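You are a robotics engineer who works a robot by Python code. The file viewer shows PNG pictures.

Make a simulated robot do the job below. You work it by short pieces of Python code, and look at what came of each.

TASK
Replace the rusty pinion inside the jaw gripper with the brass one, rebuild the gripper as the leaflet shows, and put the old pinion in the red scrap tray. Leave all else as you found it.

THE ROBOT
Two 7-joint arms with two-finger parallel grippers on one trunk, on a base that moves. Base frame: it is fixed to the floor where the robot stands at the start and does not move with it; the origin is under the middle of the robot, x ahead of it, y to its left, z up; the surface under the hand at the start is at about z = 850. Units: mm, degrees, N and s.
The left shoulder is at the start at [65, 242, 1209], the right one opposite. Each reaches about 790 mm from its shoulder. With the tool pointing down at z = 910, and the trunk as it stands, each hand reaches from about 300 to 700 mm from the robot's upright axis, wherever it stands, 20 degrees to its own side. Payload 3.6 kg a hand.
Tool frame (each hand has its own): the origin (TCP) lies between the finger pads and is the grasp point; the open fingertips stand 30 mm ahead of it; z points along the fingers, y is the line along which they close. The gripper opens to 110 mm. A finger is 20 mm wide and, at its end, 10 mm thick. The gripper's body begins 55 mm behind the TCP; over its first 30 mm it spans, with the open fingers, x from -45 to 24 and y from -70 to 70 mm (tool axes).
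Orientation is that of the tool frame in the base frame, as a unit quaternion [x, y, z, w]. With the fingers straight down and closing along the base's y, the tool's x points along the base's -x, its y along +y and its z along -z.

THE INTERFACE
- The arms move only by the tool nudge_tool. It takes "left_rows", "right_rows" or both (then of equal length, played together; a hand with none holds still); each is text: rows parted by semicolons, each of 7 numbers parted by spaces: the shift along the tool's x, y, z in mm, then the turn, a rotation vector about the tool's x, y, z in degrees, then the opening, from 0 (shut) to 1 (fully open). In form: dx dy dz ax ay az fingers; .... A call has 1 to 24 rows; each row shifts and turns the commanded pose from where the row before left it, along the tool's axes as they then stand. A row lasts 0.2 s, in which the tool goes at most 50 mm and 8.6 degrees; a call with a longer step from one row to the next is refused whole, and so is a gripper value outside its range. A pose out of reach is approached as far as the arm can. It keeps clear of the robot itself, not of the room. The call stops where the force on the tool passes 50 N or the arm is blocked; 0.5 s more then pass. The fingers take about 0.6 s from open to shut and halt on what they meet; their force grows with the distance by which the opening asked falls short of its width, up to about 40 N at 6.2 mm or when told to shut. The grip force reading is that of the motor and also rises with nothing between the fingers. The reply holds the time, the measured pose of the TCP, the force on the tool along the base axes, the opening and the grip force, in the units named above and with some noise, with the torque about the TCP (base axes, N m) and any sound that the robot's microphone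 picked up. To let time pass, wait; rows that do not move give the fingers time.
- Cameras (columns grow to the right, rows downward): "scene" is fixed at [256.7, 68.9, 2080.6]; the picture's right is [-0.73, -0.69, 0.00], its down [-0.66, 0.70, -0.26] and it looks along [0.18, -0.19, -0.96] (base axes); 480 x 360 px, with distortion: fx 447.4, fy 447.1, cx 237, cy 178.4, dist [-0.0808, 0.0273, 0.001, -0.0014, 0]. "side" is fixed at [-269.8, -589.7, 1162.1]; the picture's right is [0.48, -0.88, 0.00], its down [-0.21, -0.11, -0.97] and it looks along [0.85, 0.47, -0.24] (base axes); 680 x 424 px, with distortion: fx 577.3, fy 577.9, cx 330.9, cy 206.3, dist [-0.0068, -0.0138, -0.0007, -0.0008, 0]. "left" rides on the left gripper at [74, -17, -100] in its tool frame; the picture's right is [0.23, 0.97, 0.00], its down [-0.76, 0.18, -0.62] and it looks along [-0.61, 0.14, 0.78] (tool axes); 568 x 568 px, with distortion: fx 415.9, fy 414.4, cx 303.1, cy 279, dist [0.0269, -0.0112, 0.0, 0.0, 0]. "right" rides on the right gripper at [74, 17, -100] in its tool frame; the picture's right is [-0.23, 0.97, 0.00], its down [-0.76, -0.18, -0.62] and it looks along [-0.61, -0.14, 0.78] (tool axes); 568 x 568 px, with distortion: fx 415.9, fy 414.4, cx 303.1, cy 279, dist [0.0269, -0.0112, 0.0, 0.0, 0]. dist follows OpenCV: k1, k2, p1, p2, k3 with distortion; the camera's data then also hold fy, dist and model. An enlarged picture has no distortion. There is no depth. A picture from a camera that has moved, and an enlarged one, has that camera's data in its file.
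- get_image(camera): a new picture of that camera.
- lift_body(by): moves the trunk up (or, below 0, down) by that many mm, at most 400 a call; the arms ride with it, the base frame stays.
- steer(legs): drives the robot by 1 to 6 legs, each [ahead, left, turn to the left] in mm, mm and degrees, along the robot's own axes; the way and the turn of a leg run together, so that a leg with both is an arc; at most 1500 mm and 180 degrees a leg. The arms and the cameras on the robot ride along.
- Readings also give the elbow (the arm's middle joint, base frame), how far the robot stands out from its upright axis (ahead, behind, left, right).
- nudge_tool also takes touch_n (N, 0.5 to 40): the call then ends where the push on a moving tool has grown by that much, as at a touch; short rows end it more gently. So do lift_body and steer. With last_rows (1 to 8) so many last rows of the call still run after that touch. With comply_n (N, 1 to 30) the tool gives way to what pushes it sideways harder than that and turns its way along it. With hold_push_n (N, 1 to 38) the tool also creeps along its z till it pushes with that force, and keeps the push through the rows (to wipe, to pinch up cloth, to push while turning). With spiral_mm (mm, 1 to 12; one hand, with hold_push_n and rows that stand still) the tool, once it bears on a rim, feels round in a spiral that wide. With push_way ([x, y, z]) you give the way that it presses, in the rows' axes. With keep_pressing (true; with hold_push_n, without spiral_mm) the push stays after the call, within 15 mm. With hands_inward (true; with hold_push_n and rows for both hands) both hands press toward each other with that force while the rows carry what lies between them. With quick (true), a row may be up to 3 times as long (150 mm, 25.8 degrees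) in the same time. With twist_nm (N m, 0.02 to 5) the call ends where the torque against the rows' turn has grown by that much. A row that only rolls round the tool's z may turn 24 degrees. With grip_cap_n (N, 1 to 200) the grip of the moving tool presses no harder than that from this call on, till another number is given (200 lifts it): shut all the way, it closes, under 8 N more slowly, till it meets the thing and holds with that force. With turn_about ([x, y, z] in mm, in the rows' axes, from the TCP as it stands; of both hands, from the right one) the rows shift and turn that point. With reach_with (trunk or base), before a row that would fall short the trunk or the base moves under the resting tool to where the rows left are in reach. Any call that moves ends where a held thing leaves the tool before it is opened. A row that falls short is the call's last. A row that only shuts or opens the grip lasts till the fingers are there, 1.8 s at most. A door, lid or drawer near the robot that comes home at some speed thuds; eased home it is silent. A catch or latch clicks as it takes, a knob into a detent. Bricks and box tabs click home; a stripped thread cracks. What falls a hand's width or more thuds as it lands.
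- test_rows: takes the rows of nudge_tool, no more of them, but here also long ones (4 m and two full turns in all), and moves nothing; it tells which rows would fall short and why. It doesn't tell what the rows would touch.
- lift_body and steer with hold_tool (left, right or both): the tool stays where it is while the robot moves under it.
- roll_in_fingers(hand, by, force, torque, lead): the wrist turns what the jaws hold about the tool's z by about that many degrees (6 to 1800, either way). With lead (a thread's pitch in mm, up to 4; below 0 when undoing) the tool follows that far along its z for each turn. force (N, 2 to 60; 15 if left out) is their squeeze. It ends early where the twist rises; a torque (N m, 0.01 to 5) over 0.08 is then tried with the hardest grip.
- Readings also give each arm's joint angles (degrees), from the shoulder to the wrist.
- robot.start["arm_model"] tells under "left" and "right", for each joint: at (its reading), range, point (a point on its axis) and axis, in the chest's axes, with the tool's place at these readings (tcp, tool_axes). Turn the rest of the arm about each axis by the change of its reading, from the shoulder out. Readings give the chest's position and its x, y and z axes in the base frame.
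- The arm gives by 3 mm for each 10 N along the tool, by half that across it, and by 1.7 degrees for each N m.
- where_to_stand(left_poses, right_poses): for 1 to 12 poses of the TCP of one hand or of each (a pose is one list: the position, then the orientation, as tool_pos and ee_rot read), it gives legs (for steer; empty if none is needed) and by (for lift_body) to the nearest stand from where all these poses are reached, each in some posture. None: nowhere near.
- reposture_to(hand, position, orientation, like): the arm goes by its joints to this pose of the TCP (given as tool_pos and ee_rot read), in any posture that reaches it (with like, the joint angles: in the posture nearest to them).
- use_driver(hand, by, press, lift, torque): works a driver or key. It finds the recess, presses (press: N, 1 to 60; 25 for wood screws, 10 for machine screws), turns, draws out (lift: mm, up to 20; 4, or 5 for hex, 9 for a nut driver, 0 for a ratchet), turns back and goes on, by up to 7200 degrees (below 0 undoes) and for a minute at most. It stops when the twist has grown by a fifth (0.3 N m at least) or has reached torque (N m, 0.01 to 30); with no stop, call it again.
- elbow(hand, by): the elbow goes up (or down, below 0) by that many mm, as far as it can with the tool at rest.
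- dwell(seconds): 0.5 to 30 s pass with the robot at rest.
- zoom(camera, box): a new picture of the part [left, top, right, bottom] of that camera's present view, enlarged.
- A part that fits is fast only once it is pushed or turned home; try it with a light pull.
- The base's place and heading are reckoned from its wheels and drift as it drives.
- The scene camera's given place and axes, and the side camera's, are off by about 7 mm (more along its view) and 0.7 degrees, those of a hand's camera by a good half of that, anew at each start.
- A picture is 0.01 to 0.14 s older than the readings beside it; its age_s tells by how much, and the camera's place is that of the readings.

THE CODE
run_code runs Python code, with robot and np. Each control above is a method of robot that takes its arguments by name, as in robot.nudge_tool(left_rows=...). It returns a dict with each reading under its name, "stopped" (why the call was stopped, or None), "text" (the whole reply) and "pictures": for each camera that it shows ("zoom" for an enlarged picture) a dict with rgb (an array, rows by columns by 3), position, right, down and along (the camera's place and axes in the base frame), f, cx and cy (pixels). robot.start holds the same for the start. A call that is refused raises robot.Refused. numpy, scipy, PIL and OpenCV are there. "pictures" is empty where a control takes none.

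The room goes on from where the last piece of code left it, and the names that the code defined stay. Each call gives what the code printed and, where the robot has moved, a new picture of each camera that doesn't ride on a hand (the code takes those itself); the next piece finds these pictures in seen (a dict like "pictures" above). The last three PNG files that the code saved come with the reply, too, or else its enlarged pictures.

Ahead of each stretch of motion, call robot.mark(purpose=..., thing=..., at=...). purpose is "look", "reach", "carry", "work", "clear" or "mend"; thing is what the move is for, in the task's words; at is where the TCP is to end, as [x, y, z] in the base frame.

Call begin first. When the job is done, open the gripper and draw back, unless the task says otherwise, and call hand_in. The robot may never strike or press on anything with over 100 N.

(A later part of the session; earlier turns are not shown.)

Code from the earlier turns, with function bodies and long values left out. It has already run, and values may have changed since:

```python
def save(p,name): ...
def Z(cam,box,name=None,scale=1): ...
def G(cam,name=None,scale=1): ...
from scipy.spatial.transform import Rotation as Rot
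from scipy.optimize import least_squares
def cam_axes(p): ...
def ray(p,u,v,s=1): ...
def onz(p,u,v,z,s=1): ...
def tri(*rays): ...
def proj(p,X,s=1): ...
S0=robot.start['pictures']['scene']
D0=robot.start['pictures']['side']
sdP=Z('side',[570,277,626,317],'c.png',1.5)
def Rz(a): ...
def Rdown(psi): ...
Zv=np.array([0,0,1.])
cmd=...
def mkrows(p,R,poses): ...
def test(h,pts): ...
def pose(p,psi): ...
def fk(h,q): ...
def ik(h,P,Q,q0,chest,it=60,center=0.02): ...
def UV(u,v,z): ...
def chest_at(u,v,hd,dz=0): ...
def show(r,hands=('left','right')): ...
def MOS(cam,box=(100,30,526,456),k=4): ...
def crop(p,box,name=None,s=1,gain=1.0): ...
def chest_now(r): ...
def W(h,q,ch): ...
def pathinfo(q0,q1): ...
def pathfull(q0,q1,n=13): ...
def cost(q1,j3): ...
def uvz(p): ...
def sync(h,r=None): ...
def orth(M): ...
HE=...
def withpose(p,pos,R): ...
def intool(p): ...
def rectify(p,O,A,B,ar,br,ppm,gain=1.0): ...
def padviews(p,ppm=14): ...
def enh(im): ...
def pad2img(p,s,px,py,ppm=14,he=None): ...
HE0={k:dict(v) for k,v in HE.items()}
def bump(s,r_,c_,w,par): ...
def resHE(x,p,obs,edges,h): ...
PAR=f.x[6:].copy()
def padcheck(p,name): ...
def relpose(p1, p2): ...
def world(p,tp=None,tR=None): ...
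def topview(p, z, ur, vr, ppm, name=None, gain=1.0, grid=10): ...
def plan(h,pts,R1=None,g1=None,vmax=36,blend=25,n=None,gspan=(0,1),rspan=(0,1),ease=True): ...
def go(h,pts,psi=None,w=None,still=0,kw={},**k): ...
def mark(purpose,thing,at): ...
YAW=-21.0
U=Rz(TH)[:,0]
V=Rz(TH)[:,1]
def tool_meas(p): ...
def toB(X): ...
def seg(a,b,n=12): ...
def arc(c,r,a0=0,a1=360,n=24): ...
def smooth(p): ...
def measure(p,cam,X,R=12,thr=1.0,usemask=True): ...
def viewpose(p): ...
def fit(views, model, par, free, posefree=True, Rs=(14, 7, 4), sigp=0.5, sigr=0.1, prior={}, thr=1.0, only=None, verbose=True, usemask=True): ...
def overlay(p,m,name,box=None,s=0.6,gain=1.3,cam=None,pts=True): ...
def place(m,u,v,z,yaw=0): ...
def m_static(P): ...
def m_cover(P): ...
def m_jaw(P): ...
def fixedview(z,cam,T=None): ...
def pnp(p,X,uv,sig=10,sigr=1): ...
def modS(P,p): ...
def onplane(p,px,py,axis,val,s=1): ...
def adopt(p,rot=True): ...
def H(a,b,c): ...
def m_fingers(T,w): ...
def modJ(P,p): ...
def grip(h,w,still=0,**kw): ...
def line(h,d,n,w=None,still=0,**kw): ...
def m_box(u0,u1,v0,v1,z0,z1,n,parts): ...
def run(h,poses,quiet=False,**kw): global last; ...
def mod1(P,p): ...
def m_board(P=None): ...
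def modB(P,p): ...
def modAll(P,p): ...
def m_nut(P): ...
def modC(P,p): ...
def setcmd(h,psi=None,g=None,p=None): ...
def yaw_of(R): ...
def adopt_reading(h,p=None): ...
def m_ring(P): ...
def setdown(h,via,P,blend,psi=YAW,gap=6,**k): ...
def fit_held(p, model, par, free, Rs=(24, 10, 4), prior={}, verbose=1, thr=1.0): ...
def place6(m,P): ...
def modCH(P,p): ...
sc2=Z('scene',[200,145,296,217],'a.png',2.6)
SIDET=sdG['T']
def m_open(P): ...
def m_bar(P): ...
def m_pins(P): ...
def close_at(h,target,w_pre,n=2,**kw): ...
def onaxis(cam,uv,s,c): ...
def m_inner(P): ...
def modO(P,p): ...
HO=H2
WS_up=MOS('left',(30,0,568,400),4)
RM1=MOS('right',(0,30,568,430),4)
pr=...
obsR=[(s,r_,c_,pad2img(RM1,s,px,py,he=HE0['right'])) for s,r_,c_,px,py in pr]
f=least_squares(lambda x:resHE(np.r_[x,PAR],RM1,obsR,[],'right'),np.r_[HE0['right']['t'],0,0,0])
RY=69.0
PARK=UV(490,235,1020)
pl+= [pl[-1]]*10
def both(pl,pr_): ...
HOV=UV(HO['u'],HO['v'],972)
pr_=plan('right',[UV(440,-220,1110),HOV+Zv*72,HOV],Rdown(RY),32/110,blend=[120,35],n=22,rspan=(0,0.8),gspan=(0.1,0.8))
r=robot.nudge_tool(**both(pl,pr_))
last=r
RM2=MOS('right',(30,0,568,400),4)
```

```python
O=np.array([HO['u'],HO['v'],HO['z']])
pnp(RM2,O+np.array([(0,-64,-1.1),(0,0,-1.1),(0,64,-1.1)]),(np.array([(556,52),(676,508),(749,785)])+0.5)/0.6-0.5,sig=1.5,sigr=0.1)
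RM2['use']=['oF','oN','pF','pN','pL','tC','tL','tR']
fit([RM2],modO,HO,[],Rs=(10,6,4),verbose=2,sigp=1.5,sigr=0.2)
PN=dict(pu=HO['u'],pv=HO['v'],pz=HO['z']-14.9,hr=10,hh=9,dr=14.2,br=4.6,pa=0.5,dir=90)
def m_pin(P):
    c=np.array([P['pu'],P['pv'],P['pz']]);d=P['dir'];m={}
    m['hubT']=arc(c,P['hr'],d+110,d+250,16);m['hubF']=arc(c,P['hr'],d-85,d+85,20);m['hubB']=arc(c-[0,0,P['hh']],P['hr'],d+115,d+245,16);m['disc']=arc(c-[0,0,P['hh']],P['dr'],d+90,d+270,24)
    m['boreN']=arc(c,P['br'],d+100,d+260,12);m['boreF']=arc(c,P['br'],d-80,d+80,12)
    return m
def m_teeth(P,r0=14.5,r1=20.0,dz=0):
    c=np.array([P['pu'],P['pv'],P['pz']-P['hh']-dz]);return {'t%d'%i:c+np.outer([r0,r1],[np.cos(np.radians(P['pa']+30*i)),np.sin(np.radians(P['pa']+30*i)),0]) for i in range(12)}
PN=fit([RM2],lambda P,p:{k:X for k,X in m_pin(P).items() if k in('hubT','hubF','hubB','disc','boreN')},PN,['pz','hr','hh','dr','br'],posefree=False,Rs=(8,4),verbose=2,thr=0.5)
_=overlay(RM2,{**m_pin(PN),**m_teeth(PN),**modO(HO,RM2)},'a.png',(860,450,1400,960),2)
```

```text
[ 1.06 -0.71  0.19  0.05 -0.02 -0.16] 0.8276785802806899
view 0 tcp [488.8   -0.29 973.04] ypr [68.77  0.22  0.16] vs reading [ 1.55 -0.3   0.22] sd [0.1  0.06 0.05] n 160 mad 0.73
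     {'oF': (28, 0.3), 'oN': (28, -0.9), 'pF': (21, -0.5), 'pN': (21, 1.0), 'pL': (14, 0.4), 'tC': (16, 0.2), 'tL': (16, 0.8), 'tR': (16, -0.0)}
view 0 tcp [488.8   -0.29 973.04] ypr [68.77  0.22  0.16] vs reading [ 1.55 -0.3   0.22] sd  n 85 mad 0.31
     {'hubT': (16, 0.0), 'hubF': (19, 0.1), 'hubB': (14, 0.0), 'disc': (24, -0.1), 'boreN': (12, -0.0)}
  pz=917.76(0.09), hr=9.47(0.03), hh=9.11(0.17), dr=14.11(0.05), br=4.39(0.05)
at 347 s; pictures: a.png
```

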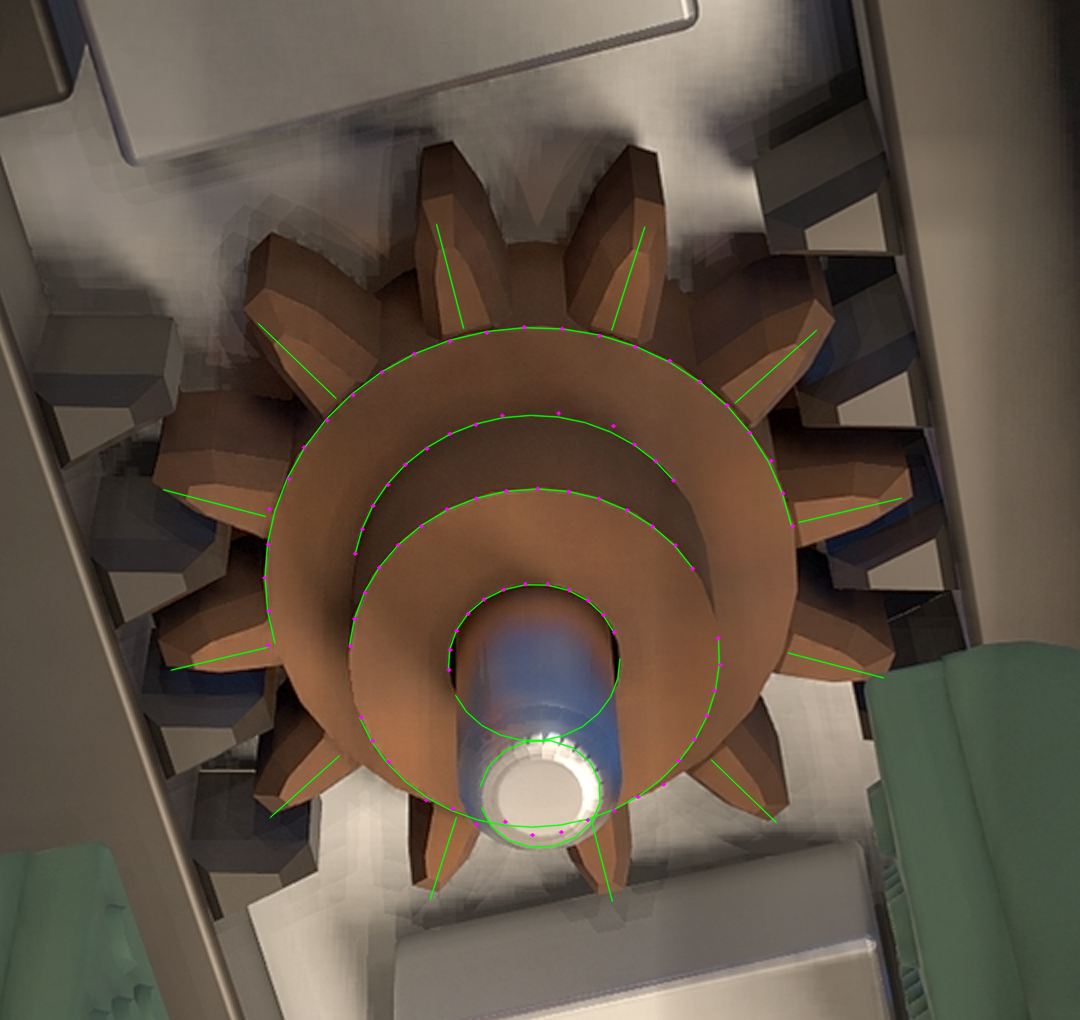

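```python
adopt(RM2)
r=go('right',[UV(HO['u'],HO['v'],942.3)],RY,27,n=5,still=1)
RM3=MOS('right',(130,0,500,400),4);RM3['id']=41;RM3['use']=['oF','oN','pF','pN','tC','tR','tL']
OFFR=RM2['T'][0]-tool_meas(RM2)[0]
def seed(p,off): t,R=tool_meas(p);p['T']=(t+off,R)
seed(RM3,OFFR)
fit([RM3],modO,HO,[],Rs=(20,8,4),verbose=2,sigp=1.5,sigr=0.2)
_=overlay(RM3,{**m_pin(PN),**m_teeth(PN),**modO(HO,RM3)},'a.png',s=0.65)
```

```text
t 349.0 stopped: None
right pos [ 455.1 -174.8  942.1] uvz [487.52  -0.1  942.1 ] ypr [69.38 -0.22  0.12] F [-0.3, 0.0, 0.4] M [0.0, -0.02, 0.01] w 27.0 gf 0.2 q [78.6, 11.2, -83.9, 99.4, -146.5, 116.5, 138.5]
  > right joints allow a turn about the tool's z of: [40.0, -330.0]
   meas-cmd (uvz) [-0.2  0.6 -0.2]
view 0 tcp [487.55  -0.62 942.81] ypr [69.3  -0.19  0.25] vs reading [ 0.21 -0.51  0.63] sd [0.04 0.04 0.05] n 111 mad 0.93
     {'oF': (12, 0.7), 'oN': (28, -0.9), 'pF': (8, -0.7), 'pN': (24, 1.4), 'tC': (15, -0.3), 'tR': (15, -0.3), 'tL': (9, 0.8)}
at 349 s; pictures: scene, side, a.png
```

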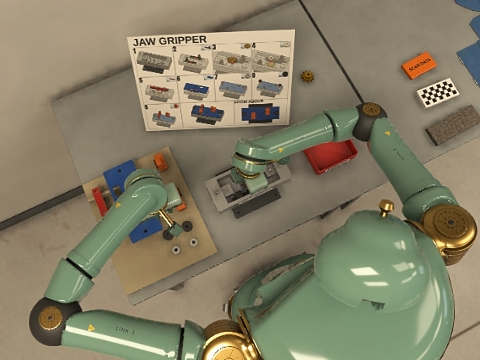

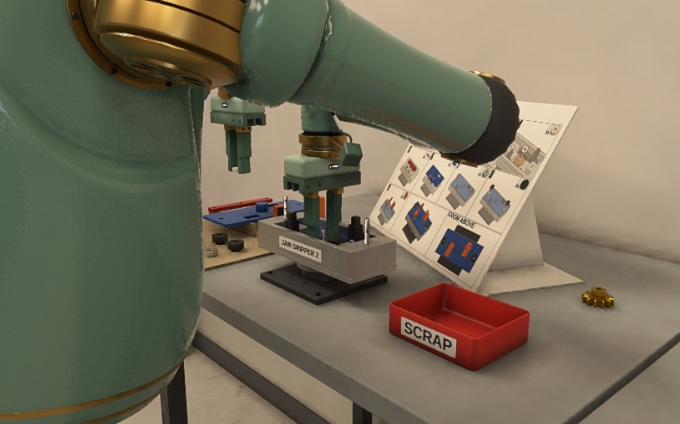

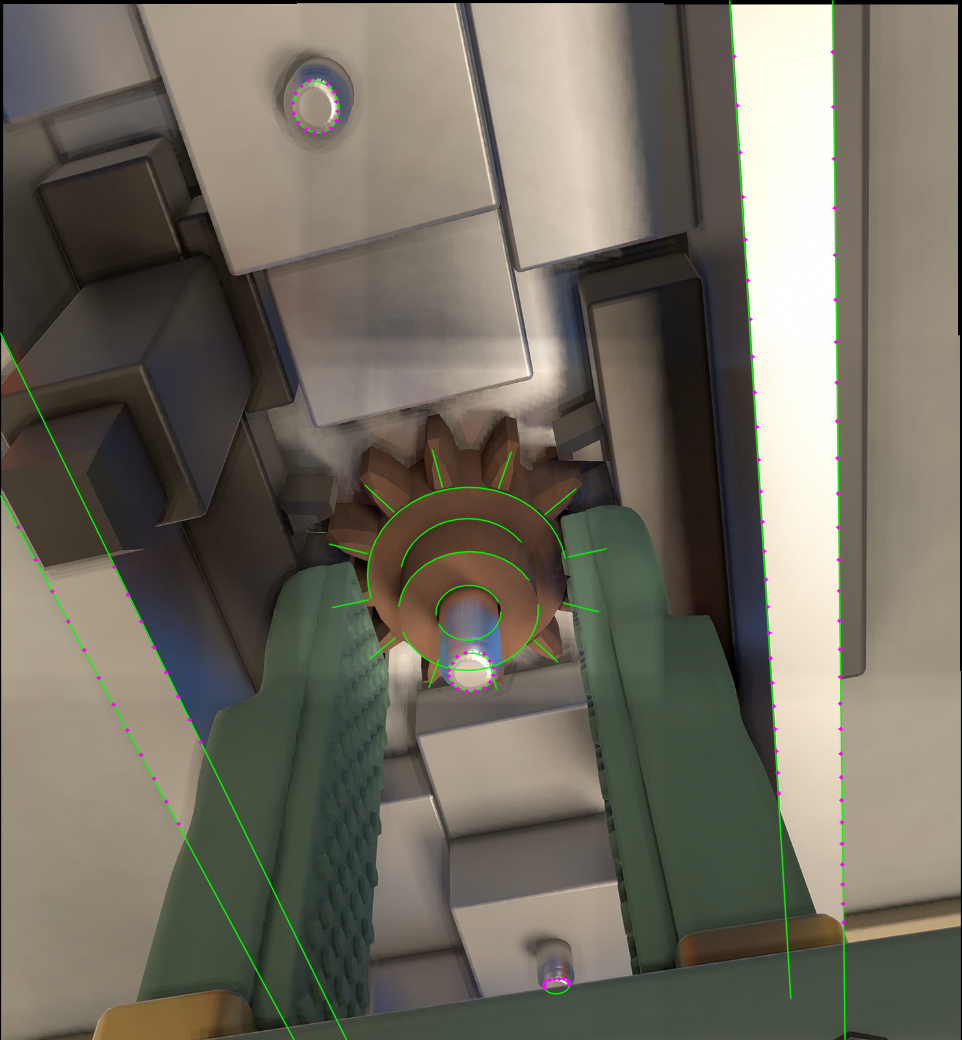

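```python
adopt(RM3,rot=False)
r=close_at('right',UV(HO['u'],HO['v'],941.2),23,n=1,grip_cap_n=30)
OP_grip=MOS('right',(130,0,500,400),4);OP_grip['id']=42;OP_grip['use']=RM3['use']
fit([OP_grip],modO,HO,[],Rs=(20,8,4),sigp=1.5,sigr=0.2)
mark('carry','rusty pinion to the scrap tray',UV(477,-270,910))
r=line('right',Zv*42,9,touch_n=12)
OP_up=MOS('right',(130,0,500,400),4);OP_up['id']=43;OP_up['use']=['oF','oN','pF','pN','tR','tL','pL']
fit([OP_up],modO,HO,[],Rs=(20,8,4),sigp=1.5,sigr=0.2)
_=overlay(OP_up,modO(HO,OP_up),'a.png',s=0.65);z=Z('side',[280,195,370,251],'b.png',1.5)
```

```text
t 349.8 stopped: None
right pos [ 454.8 -175.8  939.3] uvz [487.59  -1.14 939.3 ] ypr [69.38 -0.19 -0.13] F [-0.3, -0.1, 0.9] M [0.02, 0.05, 0.0] w 18.0 gf 27.8 q [78.4, 11.2, -84.1, 99.5, -146.8, 116.4, 138.6]
  > right joints allow a turn about the tool's z of: [40.0, -330.0]
   meas-cmd (uvz) [-0.12 -0.44 -1.9 ]
view 0 tcp [487.31  -1.55 940.9 ] ypr [69.25 -0.19  0.12] vs reading [ 0.71 -0.77  1.33] sd [0.04 0.04 0.05] n 116 mad 0.94
t 352.0 stopped: None
right pos [ 453.7 -177.   982.5] uvz [487.    -2.65 982.5 ] ypr [69.38 -0.25 -0.04] F [-0.4, -0.3, -0.8] M [-0.02, 0.01, -0.02] w 18.0 gf 27.8 q [83.3, 11.3, -82.0, 101.3, -143.7, 120.5, 137.9]
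  > right joints allow a turn about the tool's z of: [40.0, -330.0]
   meas-cmd (uvz) [-0.72 -1.95 -0.7 ]
view 0 tcp [487.78  -2.16 983.74] ypr [69.34 -0.07  0.03] vs reading [ 0.99 -0.05  0.98] sd [0.14 0.08 0.07] n 156 mad 0.73
at 352 s; pictures: scene, side, a.png, b.png
```

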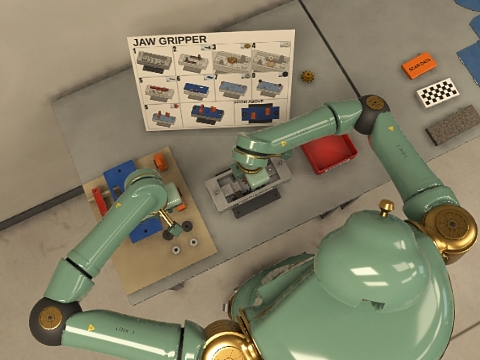

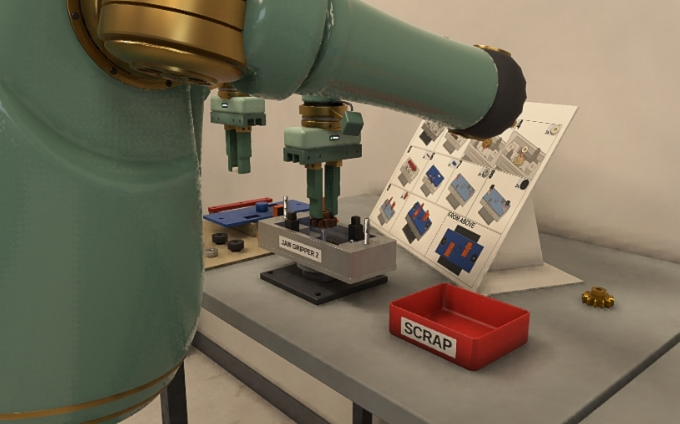

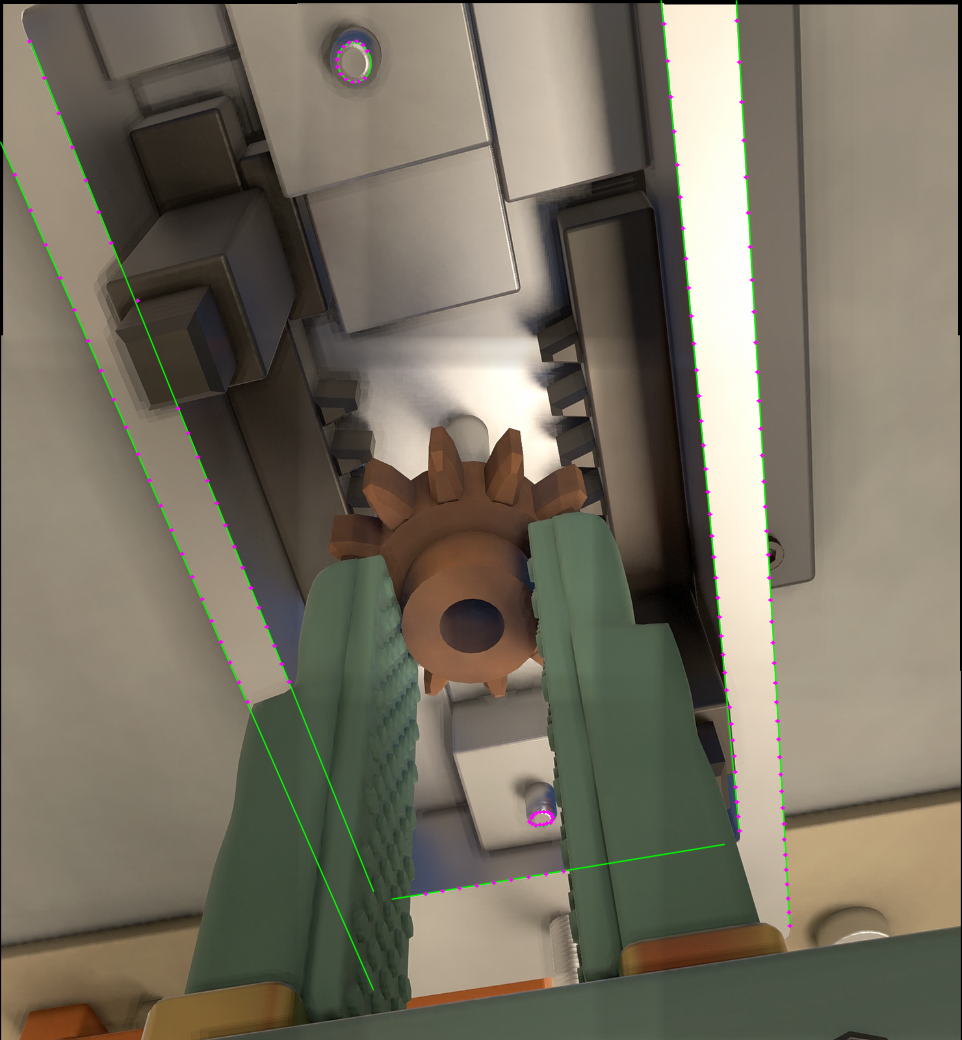

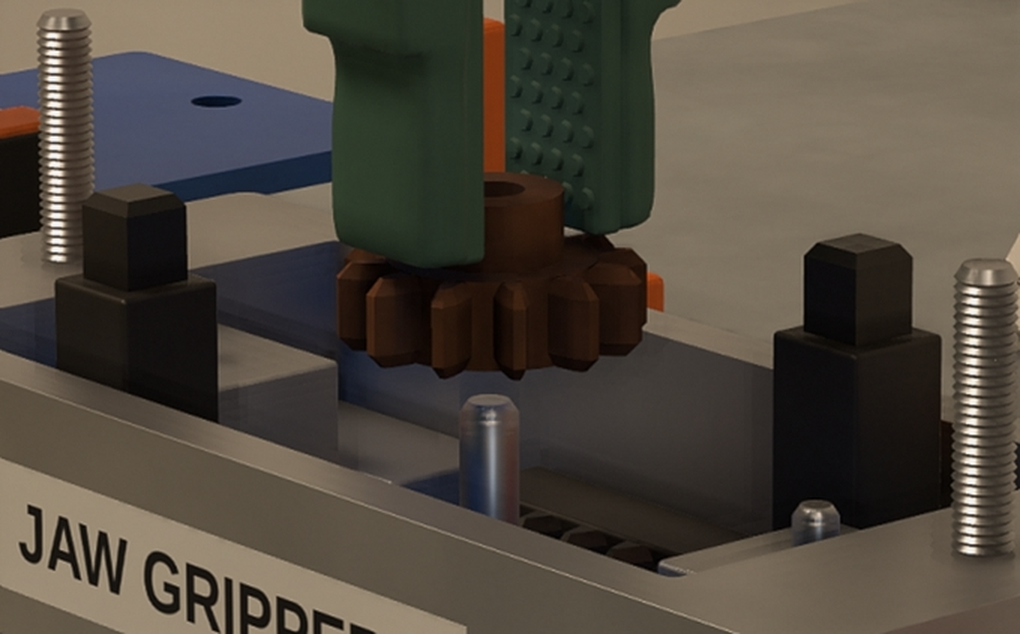

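```python
SCT=sc2['T']
scP=fixedview(Z('scene',[283,58,331,94],'a.png',2.2),'scene',SCT)
sdT=fixedview(Z('side',[380,85,640,380],'b.png',2.4),'side',SIDET)
S0w=world(fixedview(dict(S0),'scene',SCT),*SCT);D0w=world(fixedview(dict(D0),'side',SIDET),*SIDET)
for a,b in[((303,136),(446,283)),((337,121),(530,314)),((358,153),(472,347)),((325,174),(389,306))]:
    X,e=tri(ray(S0w,*a),ray(D0w,*b));print('tray',uvz(X),e)
for k,a,b in[('topR',(296,29),(578,107)),('botR',(290,125),(475,292))]:
    X,e=tri(ray(S0w,*a),ray(D0w,*b));print(k,uvz(X),e)
```

```text
tray [ 540.98 -198.74  893.01] [4.77, 4.77]
tray [ 544.96 -315.85  885.44] [0.37, 0.37]
tray [ 430.76 -320.26  883.74] [3.92, 3.92]
tray [ 418.42 -204.93  894.51] [0.57, 0.57]
topR [ 742.48 -252.59 1117.3 ] [1.78, 1.78]
botR [ 602.36 -195.2   860.78] [2.04, 2.04]
at 352 s; pictures: a.png, b.png
```

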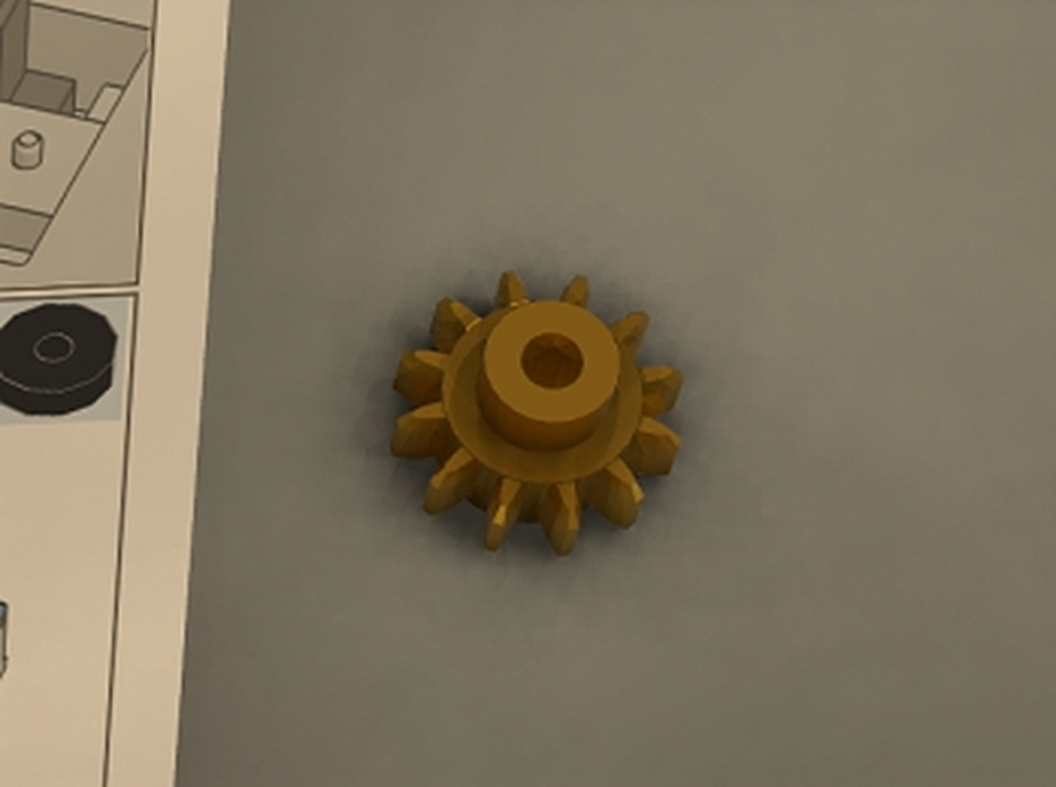

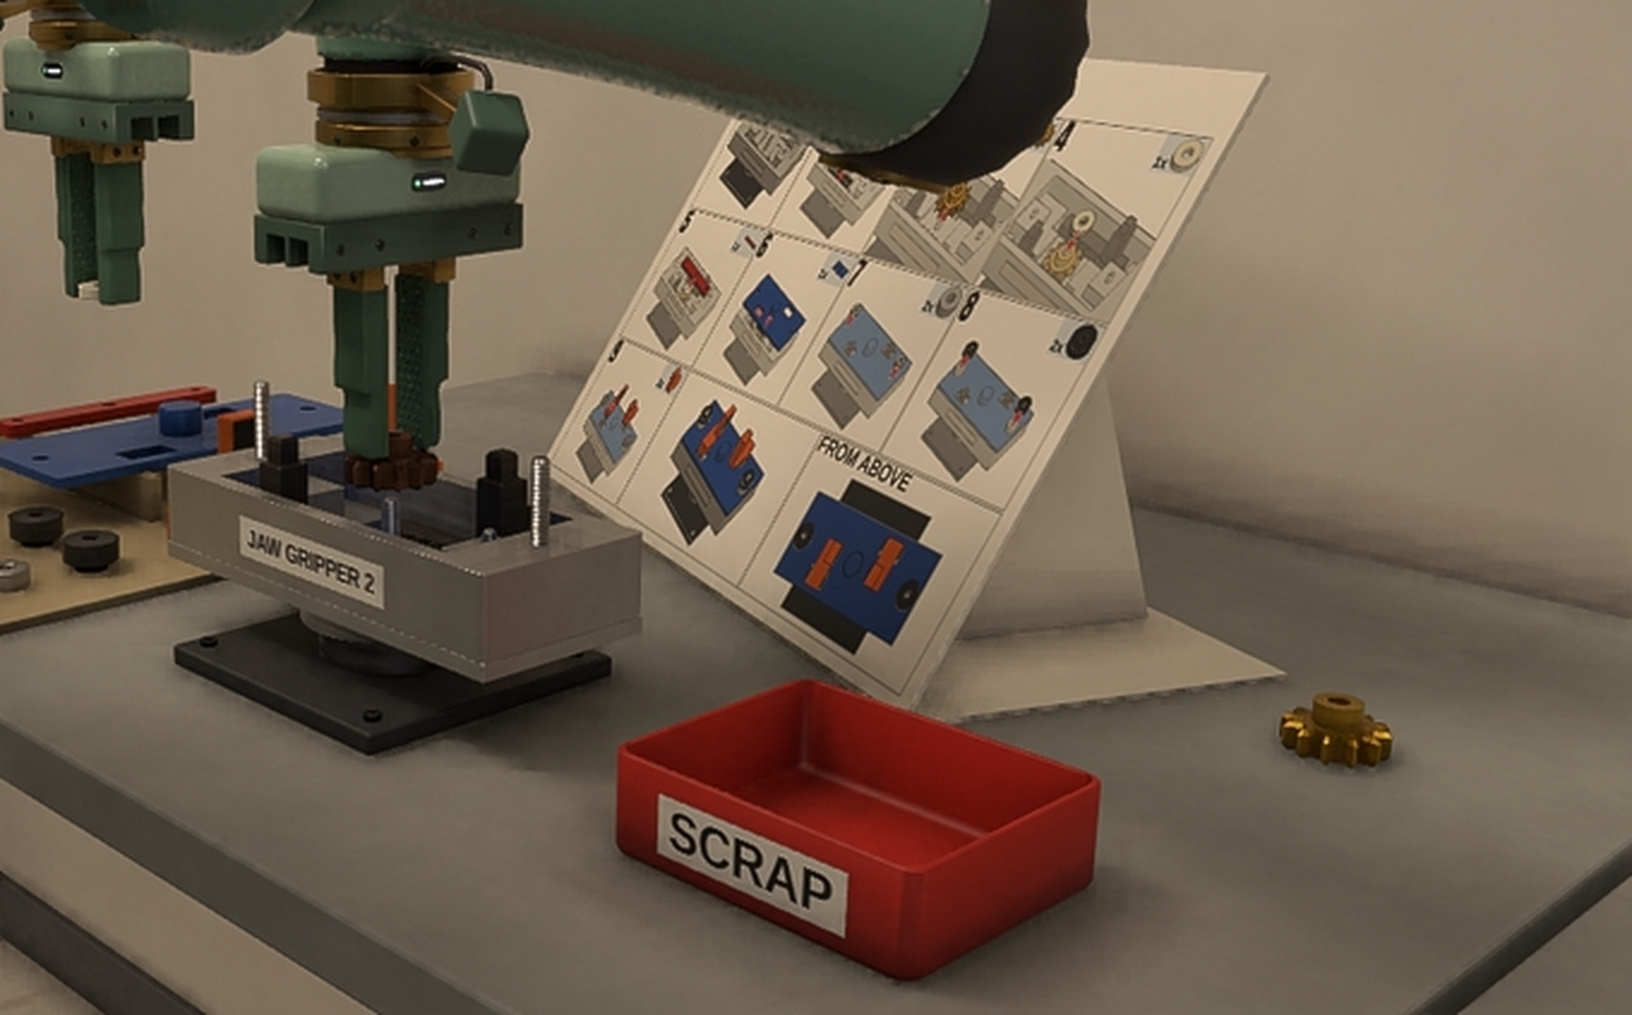

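```python
wP=world(scP,*SCT);wsp=world(fixedview(sdP,'side',SIDET),*SIDET)
X,e=tri(ray(wP,552,360,2.2),ray(wsp,523,192,1.5));print('brass hub top',uvz(X),e,onplane(wP,552,360,2,873,2.2),onplane(wsp,523,192,2,873,1.5))
tips=[(508,272),(582,277),(644,314),(680,372),(676,440),(636,497),(568,527),(497,520),(434,486),(398,424),(400,356),(441,300)]
T_=np.array([onplane(wP,*uv,2,862,2.2) for uv in tips]);c_=T_.mean(0);an=np.degrees(np.arctan2(T_[:,1]-c_[1],T_[:,0]-c_[0]));print(c_,np.linalg.norm(T_-c_,axis=1),an%30)
wT=world(sdT,*SIDET)
print('leaf',uvz(tri(ray(wT,1270,73,2.4),ray(S0w,296,29))[0]),'foot',onplane(wT,1285,675,2,853,2.4),'strut',onplane(wT,1147,615,2,853,2.4))
cmd['right']['p']=OP_up['T'][0].copy();p0=cmd['right']['p'];P=UV(483,-260,898.5)
r=setdown('right',[p0+Zv*48,UV(483,-260,1032)],P,[20,60],psi=RY-15,gap=9)
```

```text
brass hub top [ 720.54 -317.39  871.99] [0.11, 0.11] [ 720.05 -316.9   873.  ] [ 718.11 -318.53  873.  ]
[ 720.1  -316.65  862.  ] [20.3  20.4  20.46 20.67 20.29 20.3  20.42 20.17 20.6  20.51 20.56 20.45] [14.43 14.41 14.94 15.93 15.53 14.71 13.73 15.05 16.08 15.56 15.28 14.81]
leaf [ 742.41 -252.86 1118.38] foot [ 783.91 -265.46  853.  ] strut [ 812.12 -182.97  853.  ]
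t 356.5 stopped: None
right pos [ 358.2 -414.   905.9] uvz [ 482.77 -258.13  905.9 ] ypr [54.1  -0.31  0.1 ] F [-1.1, 0.2, -0.2] M [0.0, -0.04, -0.01] w 18.0 gf 27.6 q [67.2, 56.6, -77.2, 120.1, -143.4, 105.4, 135.0]
  > right joints allow a turn about the tool's z of: [50.0, -330.0]
   meas-cmd (uvz) [-0.23  1.87 -1.6 ]
t 358.3 stopped: stopped in row 6 (right hand): the force on the tool changed by as much as was asked; the commanded pose now lies on the row's line, as far along as the tool got
right pos [ 359.  -416.2  900. ] uvz [ 484.31 -259.9   900.  ] ypr [54.1  -0.31  0.1 ] F [-0.2, 0.2, -0.2] M [0.01, 0.02, 0.01] w 18.0 gf 28.2 q [66.4, 56.4, -77.3, 119.2, -143.7, 104.5, 134.8]
  > right joints allow a turn about the tool's z of: [50.0, -330.0]
  > stopped in row 6 (right hand): the force on the tool changed by as much as was asked; the commanded pose now lies on the row's line, as far along as the tool got
   meas-cmd (uvz) [1.31 0.1  0.  ]
at 358 s; pictures: scene, side
```

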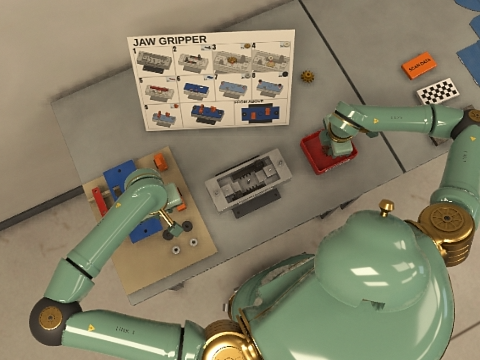

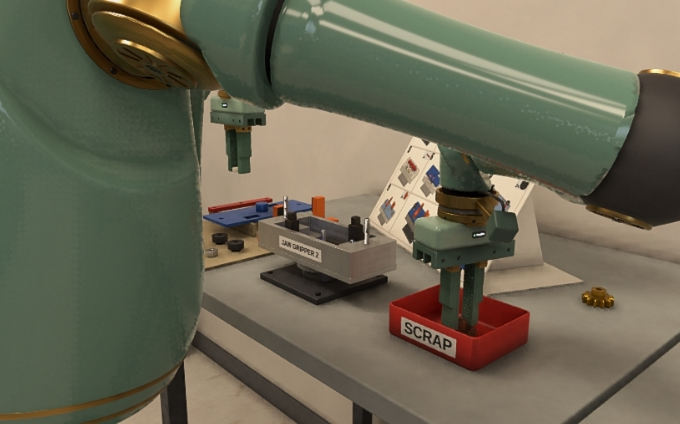

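```python
mark('clear','rusty pinion',cmd['right']['p'])
c=cmd['right'];p=c['p']-Zv*0.4
r=run('right',[(p,c['R'],32/110)]*3)
adopt_reading('right')
z=fixedview(Z('scene',[310,85,400,165],'a.png',2.2),'scene',SCT);wz=world(z,*SCT)
ch=chest_now(last);q=np.array(last['right_joint angles']);p,R,pts=W('right',q,ch);axs=fk('right',q)[3]@ch[1].T
print('now',uvz(p),'wrist',uvz(pts[5]),'elbow',uvz(pts[3]),'ax5',uvz(axs[4]),'ax6',uvz(axs[5]),proj(wz,[pts[5],pts[6],pts[5]+axs[5]*50,pts[5]+U*50,pts[5]+V*50],2.2))
for zz in(960,895):
    q2,e,mg,el=ik('right',UV(720.3,-317,zz),Rdown(54),q,ch,center=0);p,R,pts=W('right',q2,ch);axs=fk('right',q2)[3]@ch[1].T
    print(q2.round(0),e,'wrist',uvz(pts[5]),'elbow',uvz(pts[3]),'ax5',uvz(axs[4]),'ax6',uvz(axs[5]))
test('right',[(UV(483,-262,950),54),(UV(690,-390,950),54),(UV(720.3,-317,920),54),(UV(720.3,-317,895),54)])
zz=Z('side',[380,100,560,300],'b.png',2)
```

```text
t 359.2 stopped: None
right pos [ 358.4 -416.4  898.3] uvz [ 483.82 -260.3   898.3 ] ypr [54.1  -0.31  0.1 ] F [0.5, -0.5, 0.2] M [0.03, 0.02, -0.01] w 32.4 gf 0.1 q [66.3, 56.5, -77.3, 119.2, -143.8, 104.4, 134.9]
  > right joints allow a turn about the tool's z of: [50.0, -330.0]
   meas-cmd (uvz) [ 0.82 -0.3  -1.3 ]
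now [ 484.22 -261.04  898.59] wrist [ 484.17 -261.49 1088.63] elbow [ 328.46 -503.95 1116.74] ax5 [ 0.46  0.89 -0.06] ax6 [-0.43  0.75 -0.5 ] [[446.89 335.21]
 [396.95 418.84]
 [335.41 505.88]
 [349.2  168.96]
 [270.2  416.49]]
[  87.   29.  -80.   46. -134.  106.   90.] 2.3874071839992273e-13 wrist [ 720.26 -316.96 1150.04] elbow [ 438.41 -381.05 1166.38] ax5 [ 0.95  0.32 -0.04] ax6 [ 0.23  0.84 -0.5 ]
[  81.   25.  -78.   39. -133.   98.   90.] 3.753135015930329e-13 wrist [ 720.26 -316.96 1085.04] elbow [ 438.55 -362.3  1133.99] ax5 [ 0.96  0.25 -0.15] ax6 [ 0.22  0.84 -0.5 ]
every row is in reach
at 359 s; pictures: scene, side, a.png, b.png
```

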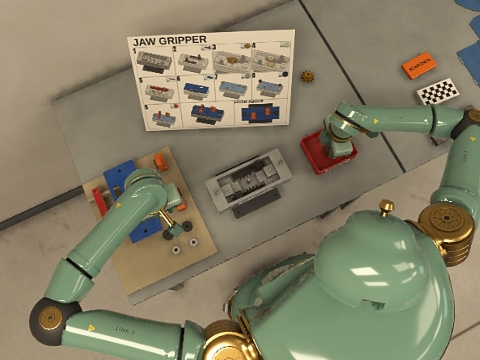

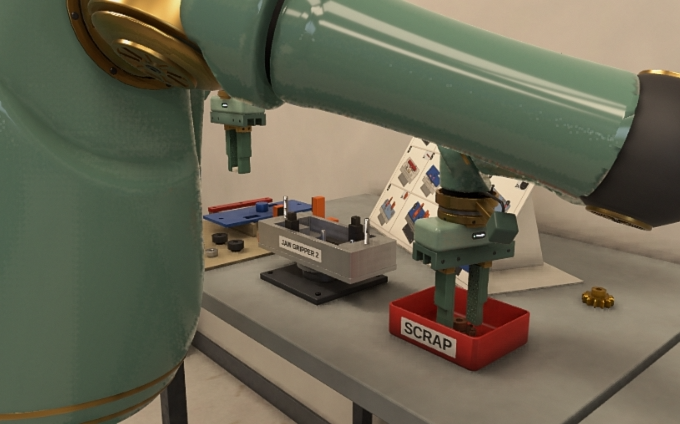

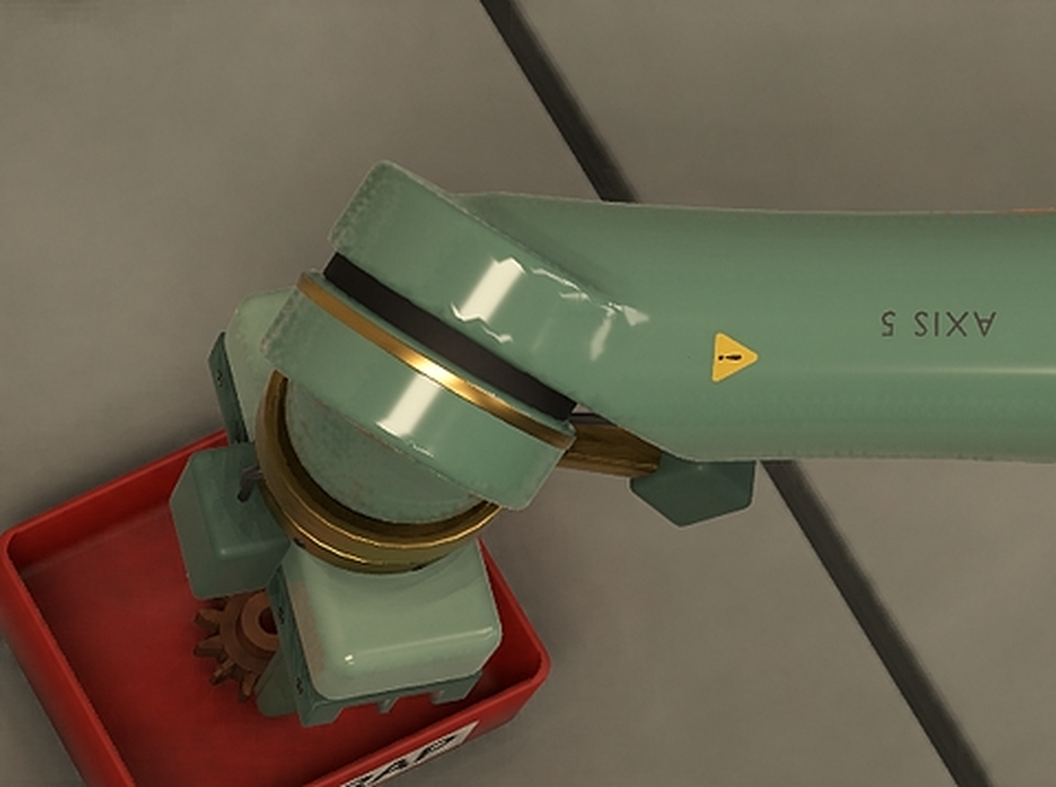

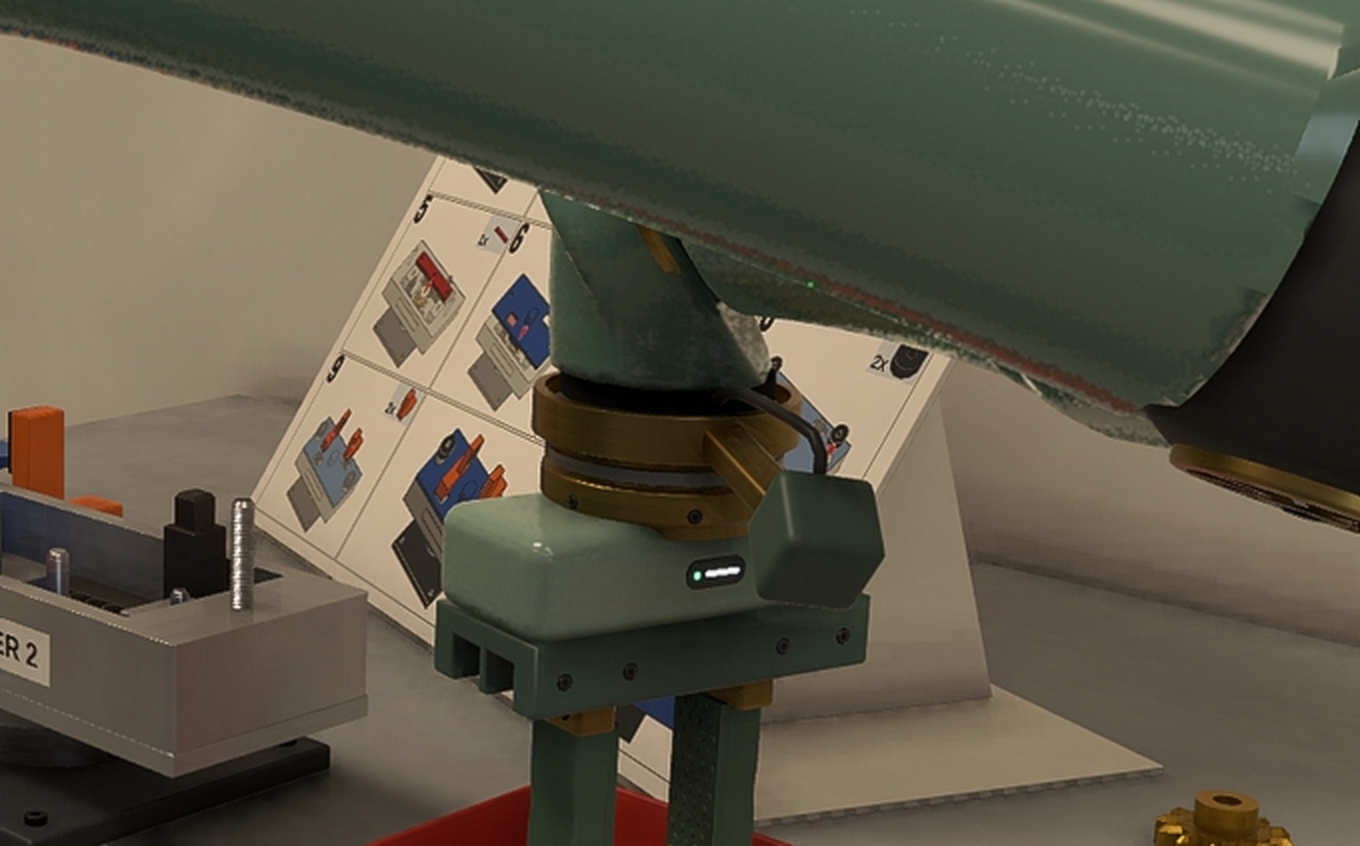

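```python
BPN=np.array([720.3,-317.0]);p0=cmd['right']['p']
mark('reach','brass pinion',UV(*BPN,895))
r=go('right',[p0+Zv*62,UV(690,-335,958),UV(*BPN,940),UV(*BPN,912)],54,32,blend=[28,25,12],vmax=30)
RM4=MOS('right',(200,100,460,400),4);RM4['id']=44;seed(RM4,np.zeros(3))
PB=dict(PN,pu=BPN[0],pv=BPN[1],pz=872,pa=15,dir=75)
_=overlay(RM4,{**m_pin(PB),**m_teeth(PB)},'a.png',s=1)
z=Z('scene',[270,20,400,118],'b.png',2)
```

```text
t 363.0 stopped: None
right pos [ 557.6 -552.2  912.6] uvz [ 718.46 -315.7   912.6 ] ypr [54.1  -0.05 -0.15] F [0.0, -0.1, 0.8] M [-0.01, -0.01, -0.01] w 32.4 gf 0.0 q [81.8, 26.8, -77.4, 43.2, -134.5, 100.7, 90.7]
  > right joints allow a turn about the tool's z of: [90.0, -270.0]
   meas-cmd (uvz) [-1.84  1.3   0.6 ]
at 363 s; pictures: scene, side, a.png, b.png
```

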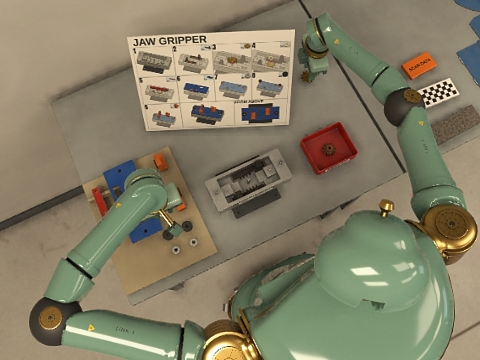

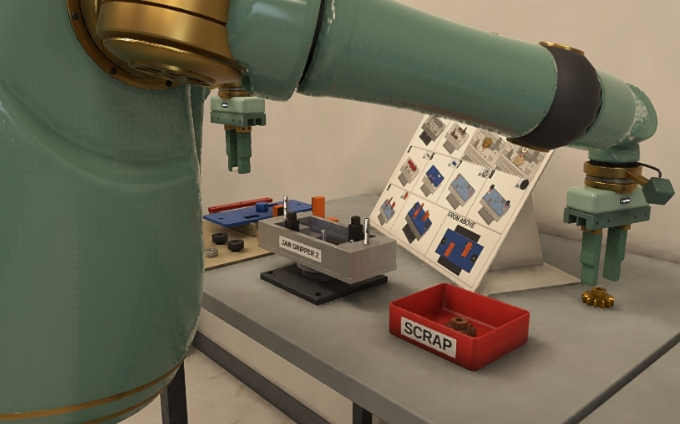

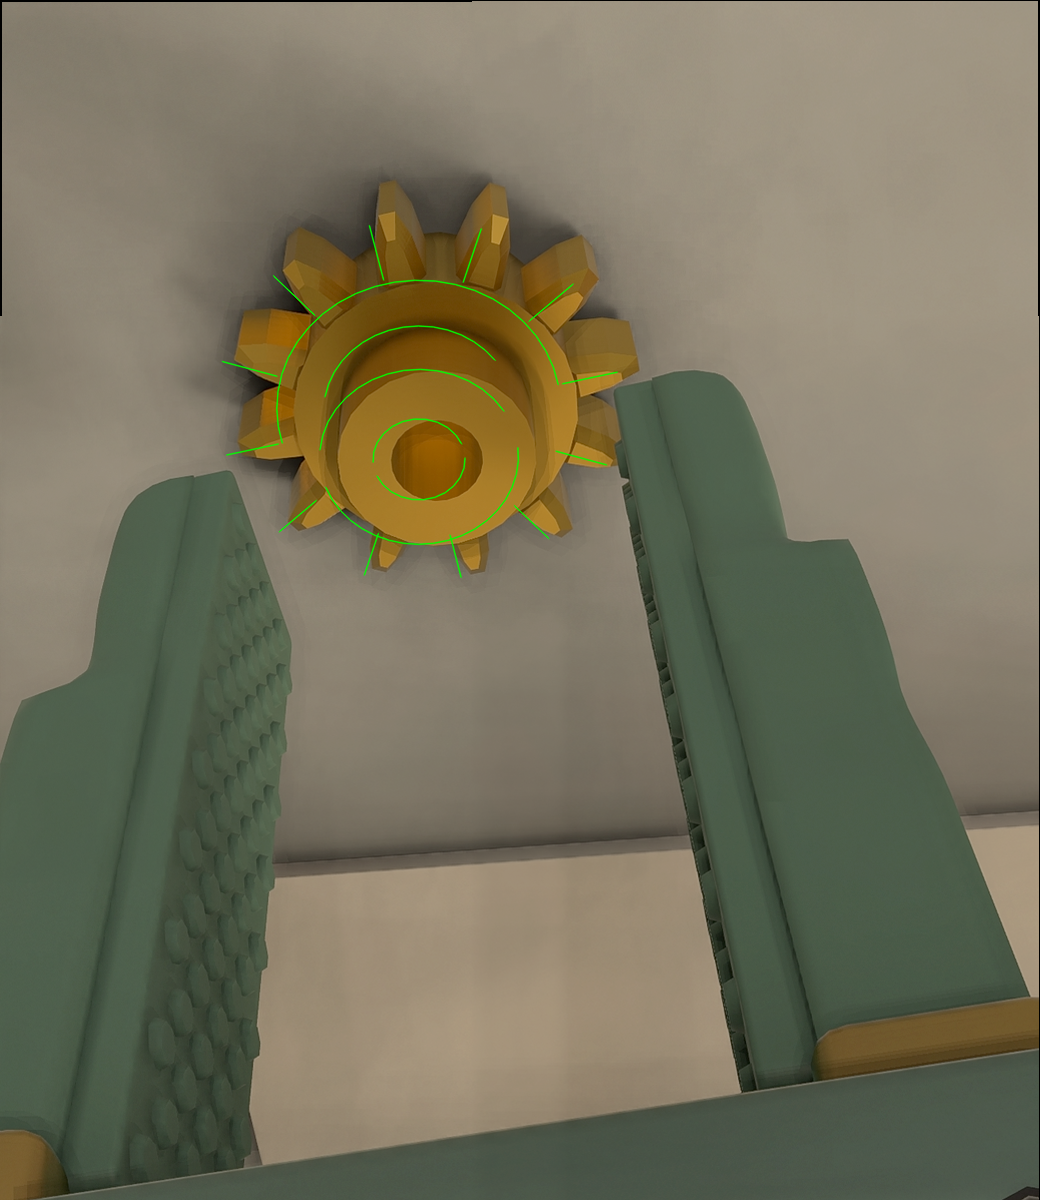

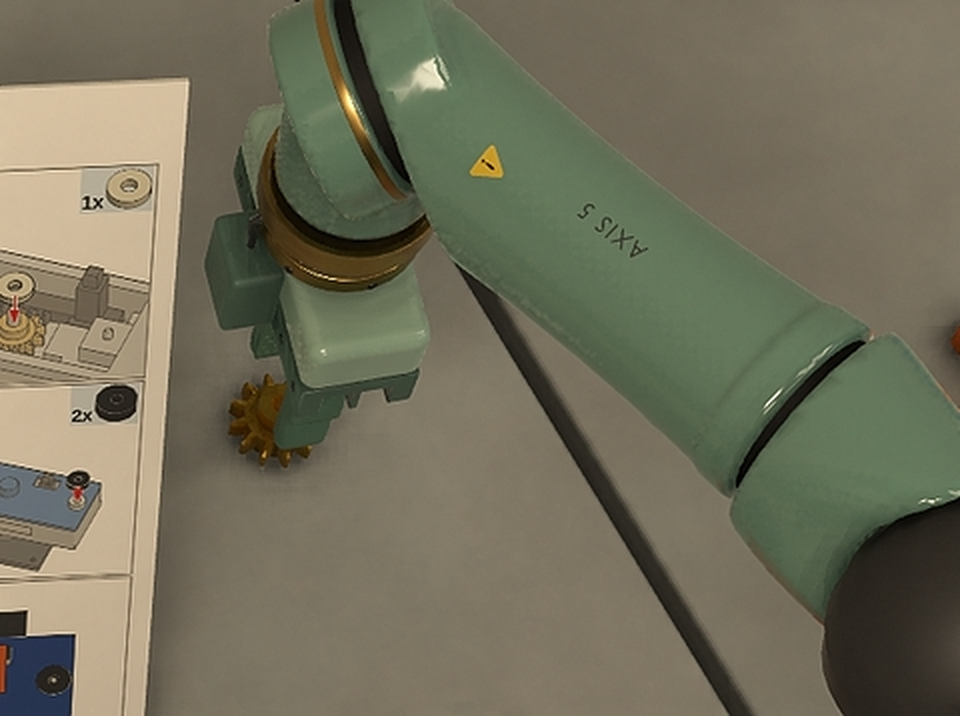

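```python
w4r=world(RM4,*RM4['T']);X=onplane(w4r,437,459,2,872);PB.update(pu=X[0],pv=X[1])
def modP(P,p): return m_pin(P)
PB=fit([RM4],modP,PB,['pu','pv','pz'],posefree=False,Rs=(8,4),verbose=2,thr=0.5,prior=dict(pz=1.0))
def phase(p,cam,P,z_off=-1.0):
    # tooth angle from the angular profile of "part colour" on a ring through the teeth
    from scipy.ndimage import map_coordinates
    out=[]
    for i in range(12): pass
tips=[(386,232),(497,236),(577,298),(616,380),(606,460),(553,529),(474,566),(381,564),(305,523),(254,447),(247,364),(296,283)]
T_=np.array([onplane(w4r,*uv,2,PB['pz']-PB['hh']) for uv in tips]);c_=T_.mean(0);an=np.degrees(np.arctan2(T_[:,1]-c_[1],T_[:,0]-c_[0]));print(c_,np.linalg.norm(T_-c_,axis=1),an%30,(an%30).mean())
_=overlay(RM4,{**m_pin(PB),**m_teeth(PB)},'a.png',(200,150,680,620),s=2)
print(uvz(RM4['T'][0]),yaw_of(RM4['T'][1]))
```

```text
view 0 tcp [ 718.24 -316.19  912.29] ypr [54.15 -0.09 -0.17] vs reading [0. 0. 0.] sd  n 90 mad 0.24
     {'hubT': (16, -0.1), 'hubF': (20, 0.1), 'hubB': (6, 2.8), 'disc': (24, -0.0), 'boreN': (12, 0.2), 'boreF': (12, 0.3)}
  pu=719.01(0.06), pv=-315.76(0.11), pz=871.39(0.23)
[ 719.11 -316.13  862.28] [19.27 19.26 18.32 18.4  18.51 18.65 18.8  18.77 18.49 18.5  19.   18.96] [15.2  14.06 13.48 12.98 14.82 14.8  15.72 15.06 15.81 13.76 15.4  15.32] 14.701084599607261
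[ 718.24 -316.19  912.29] [54.15 -0.09 -0.17]
at 363 s; pictures: a.png
```

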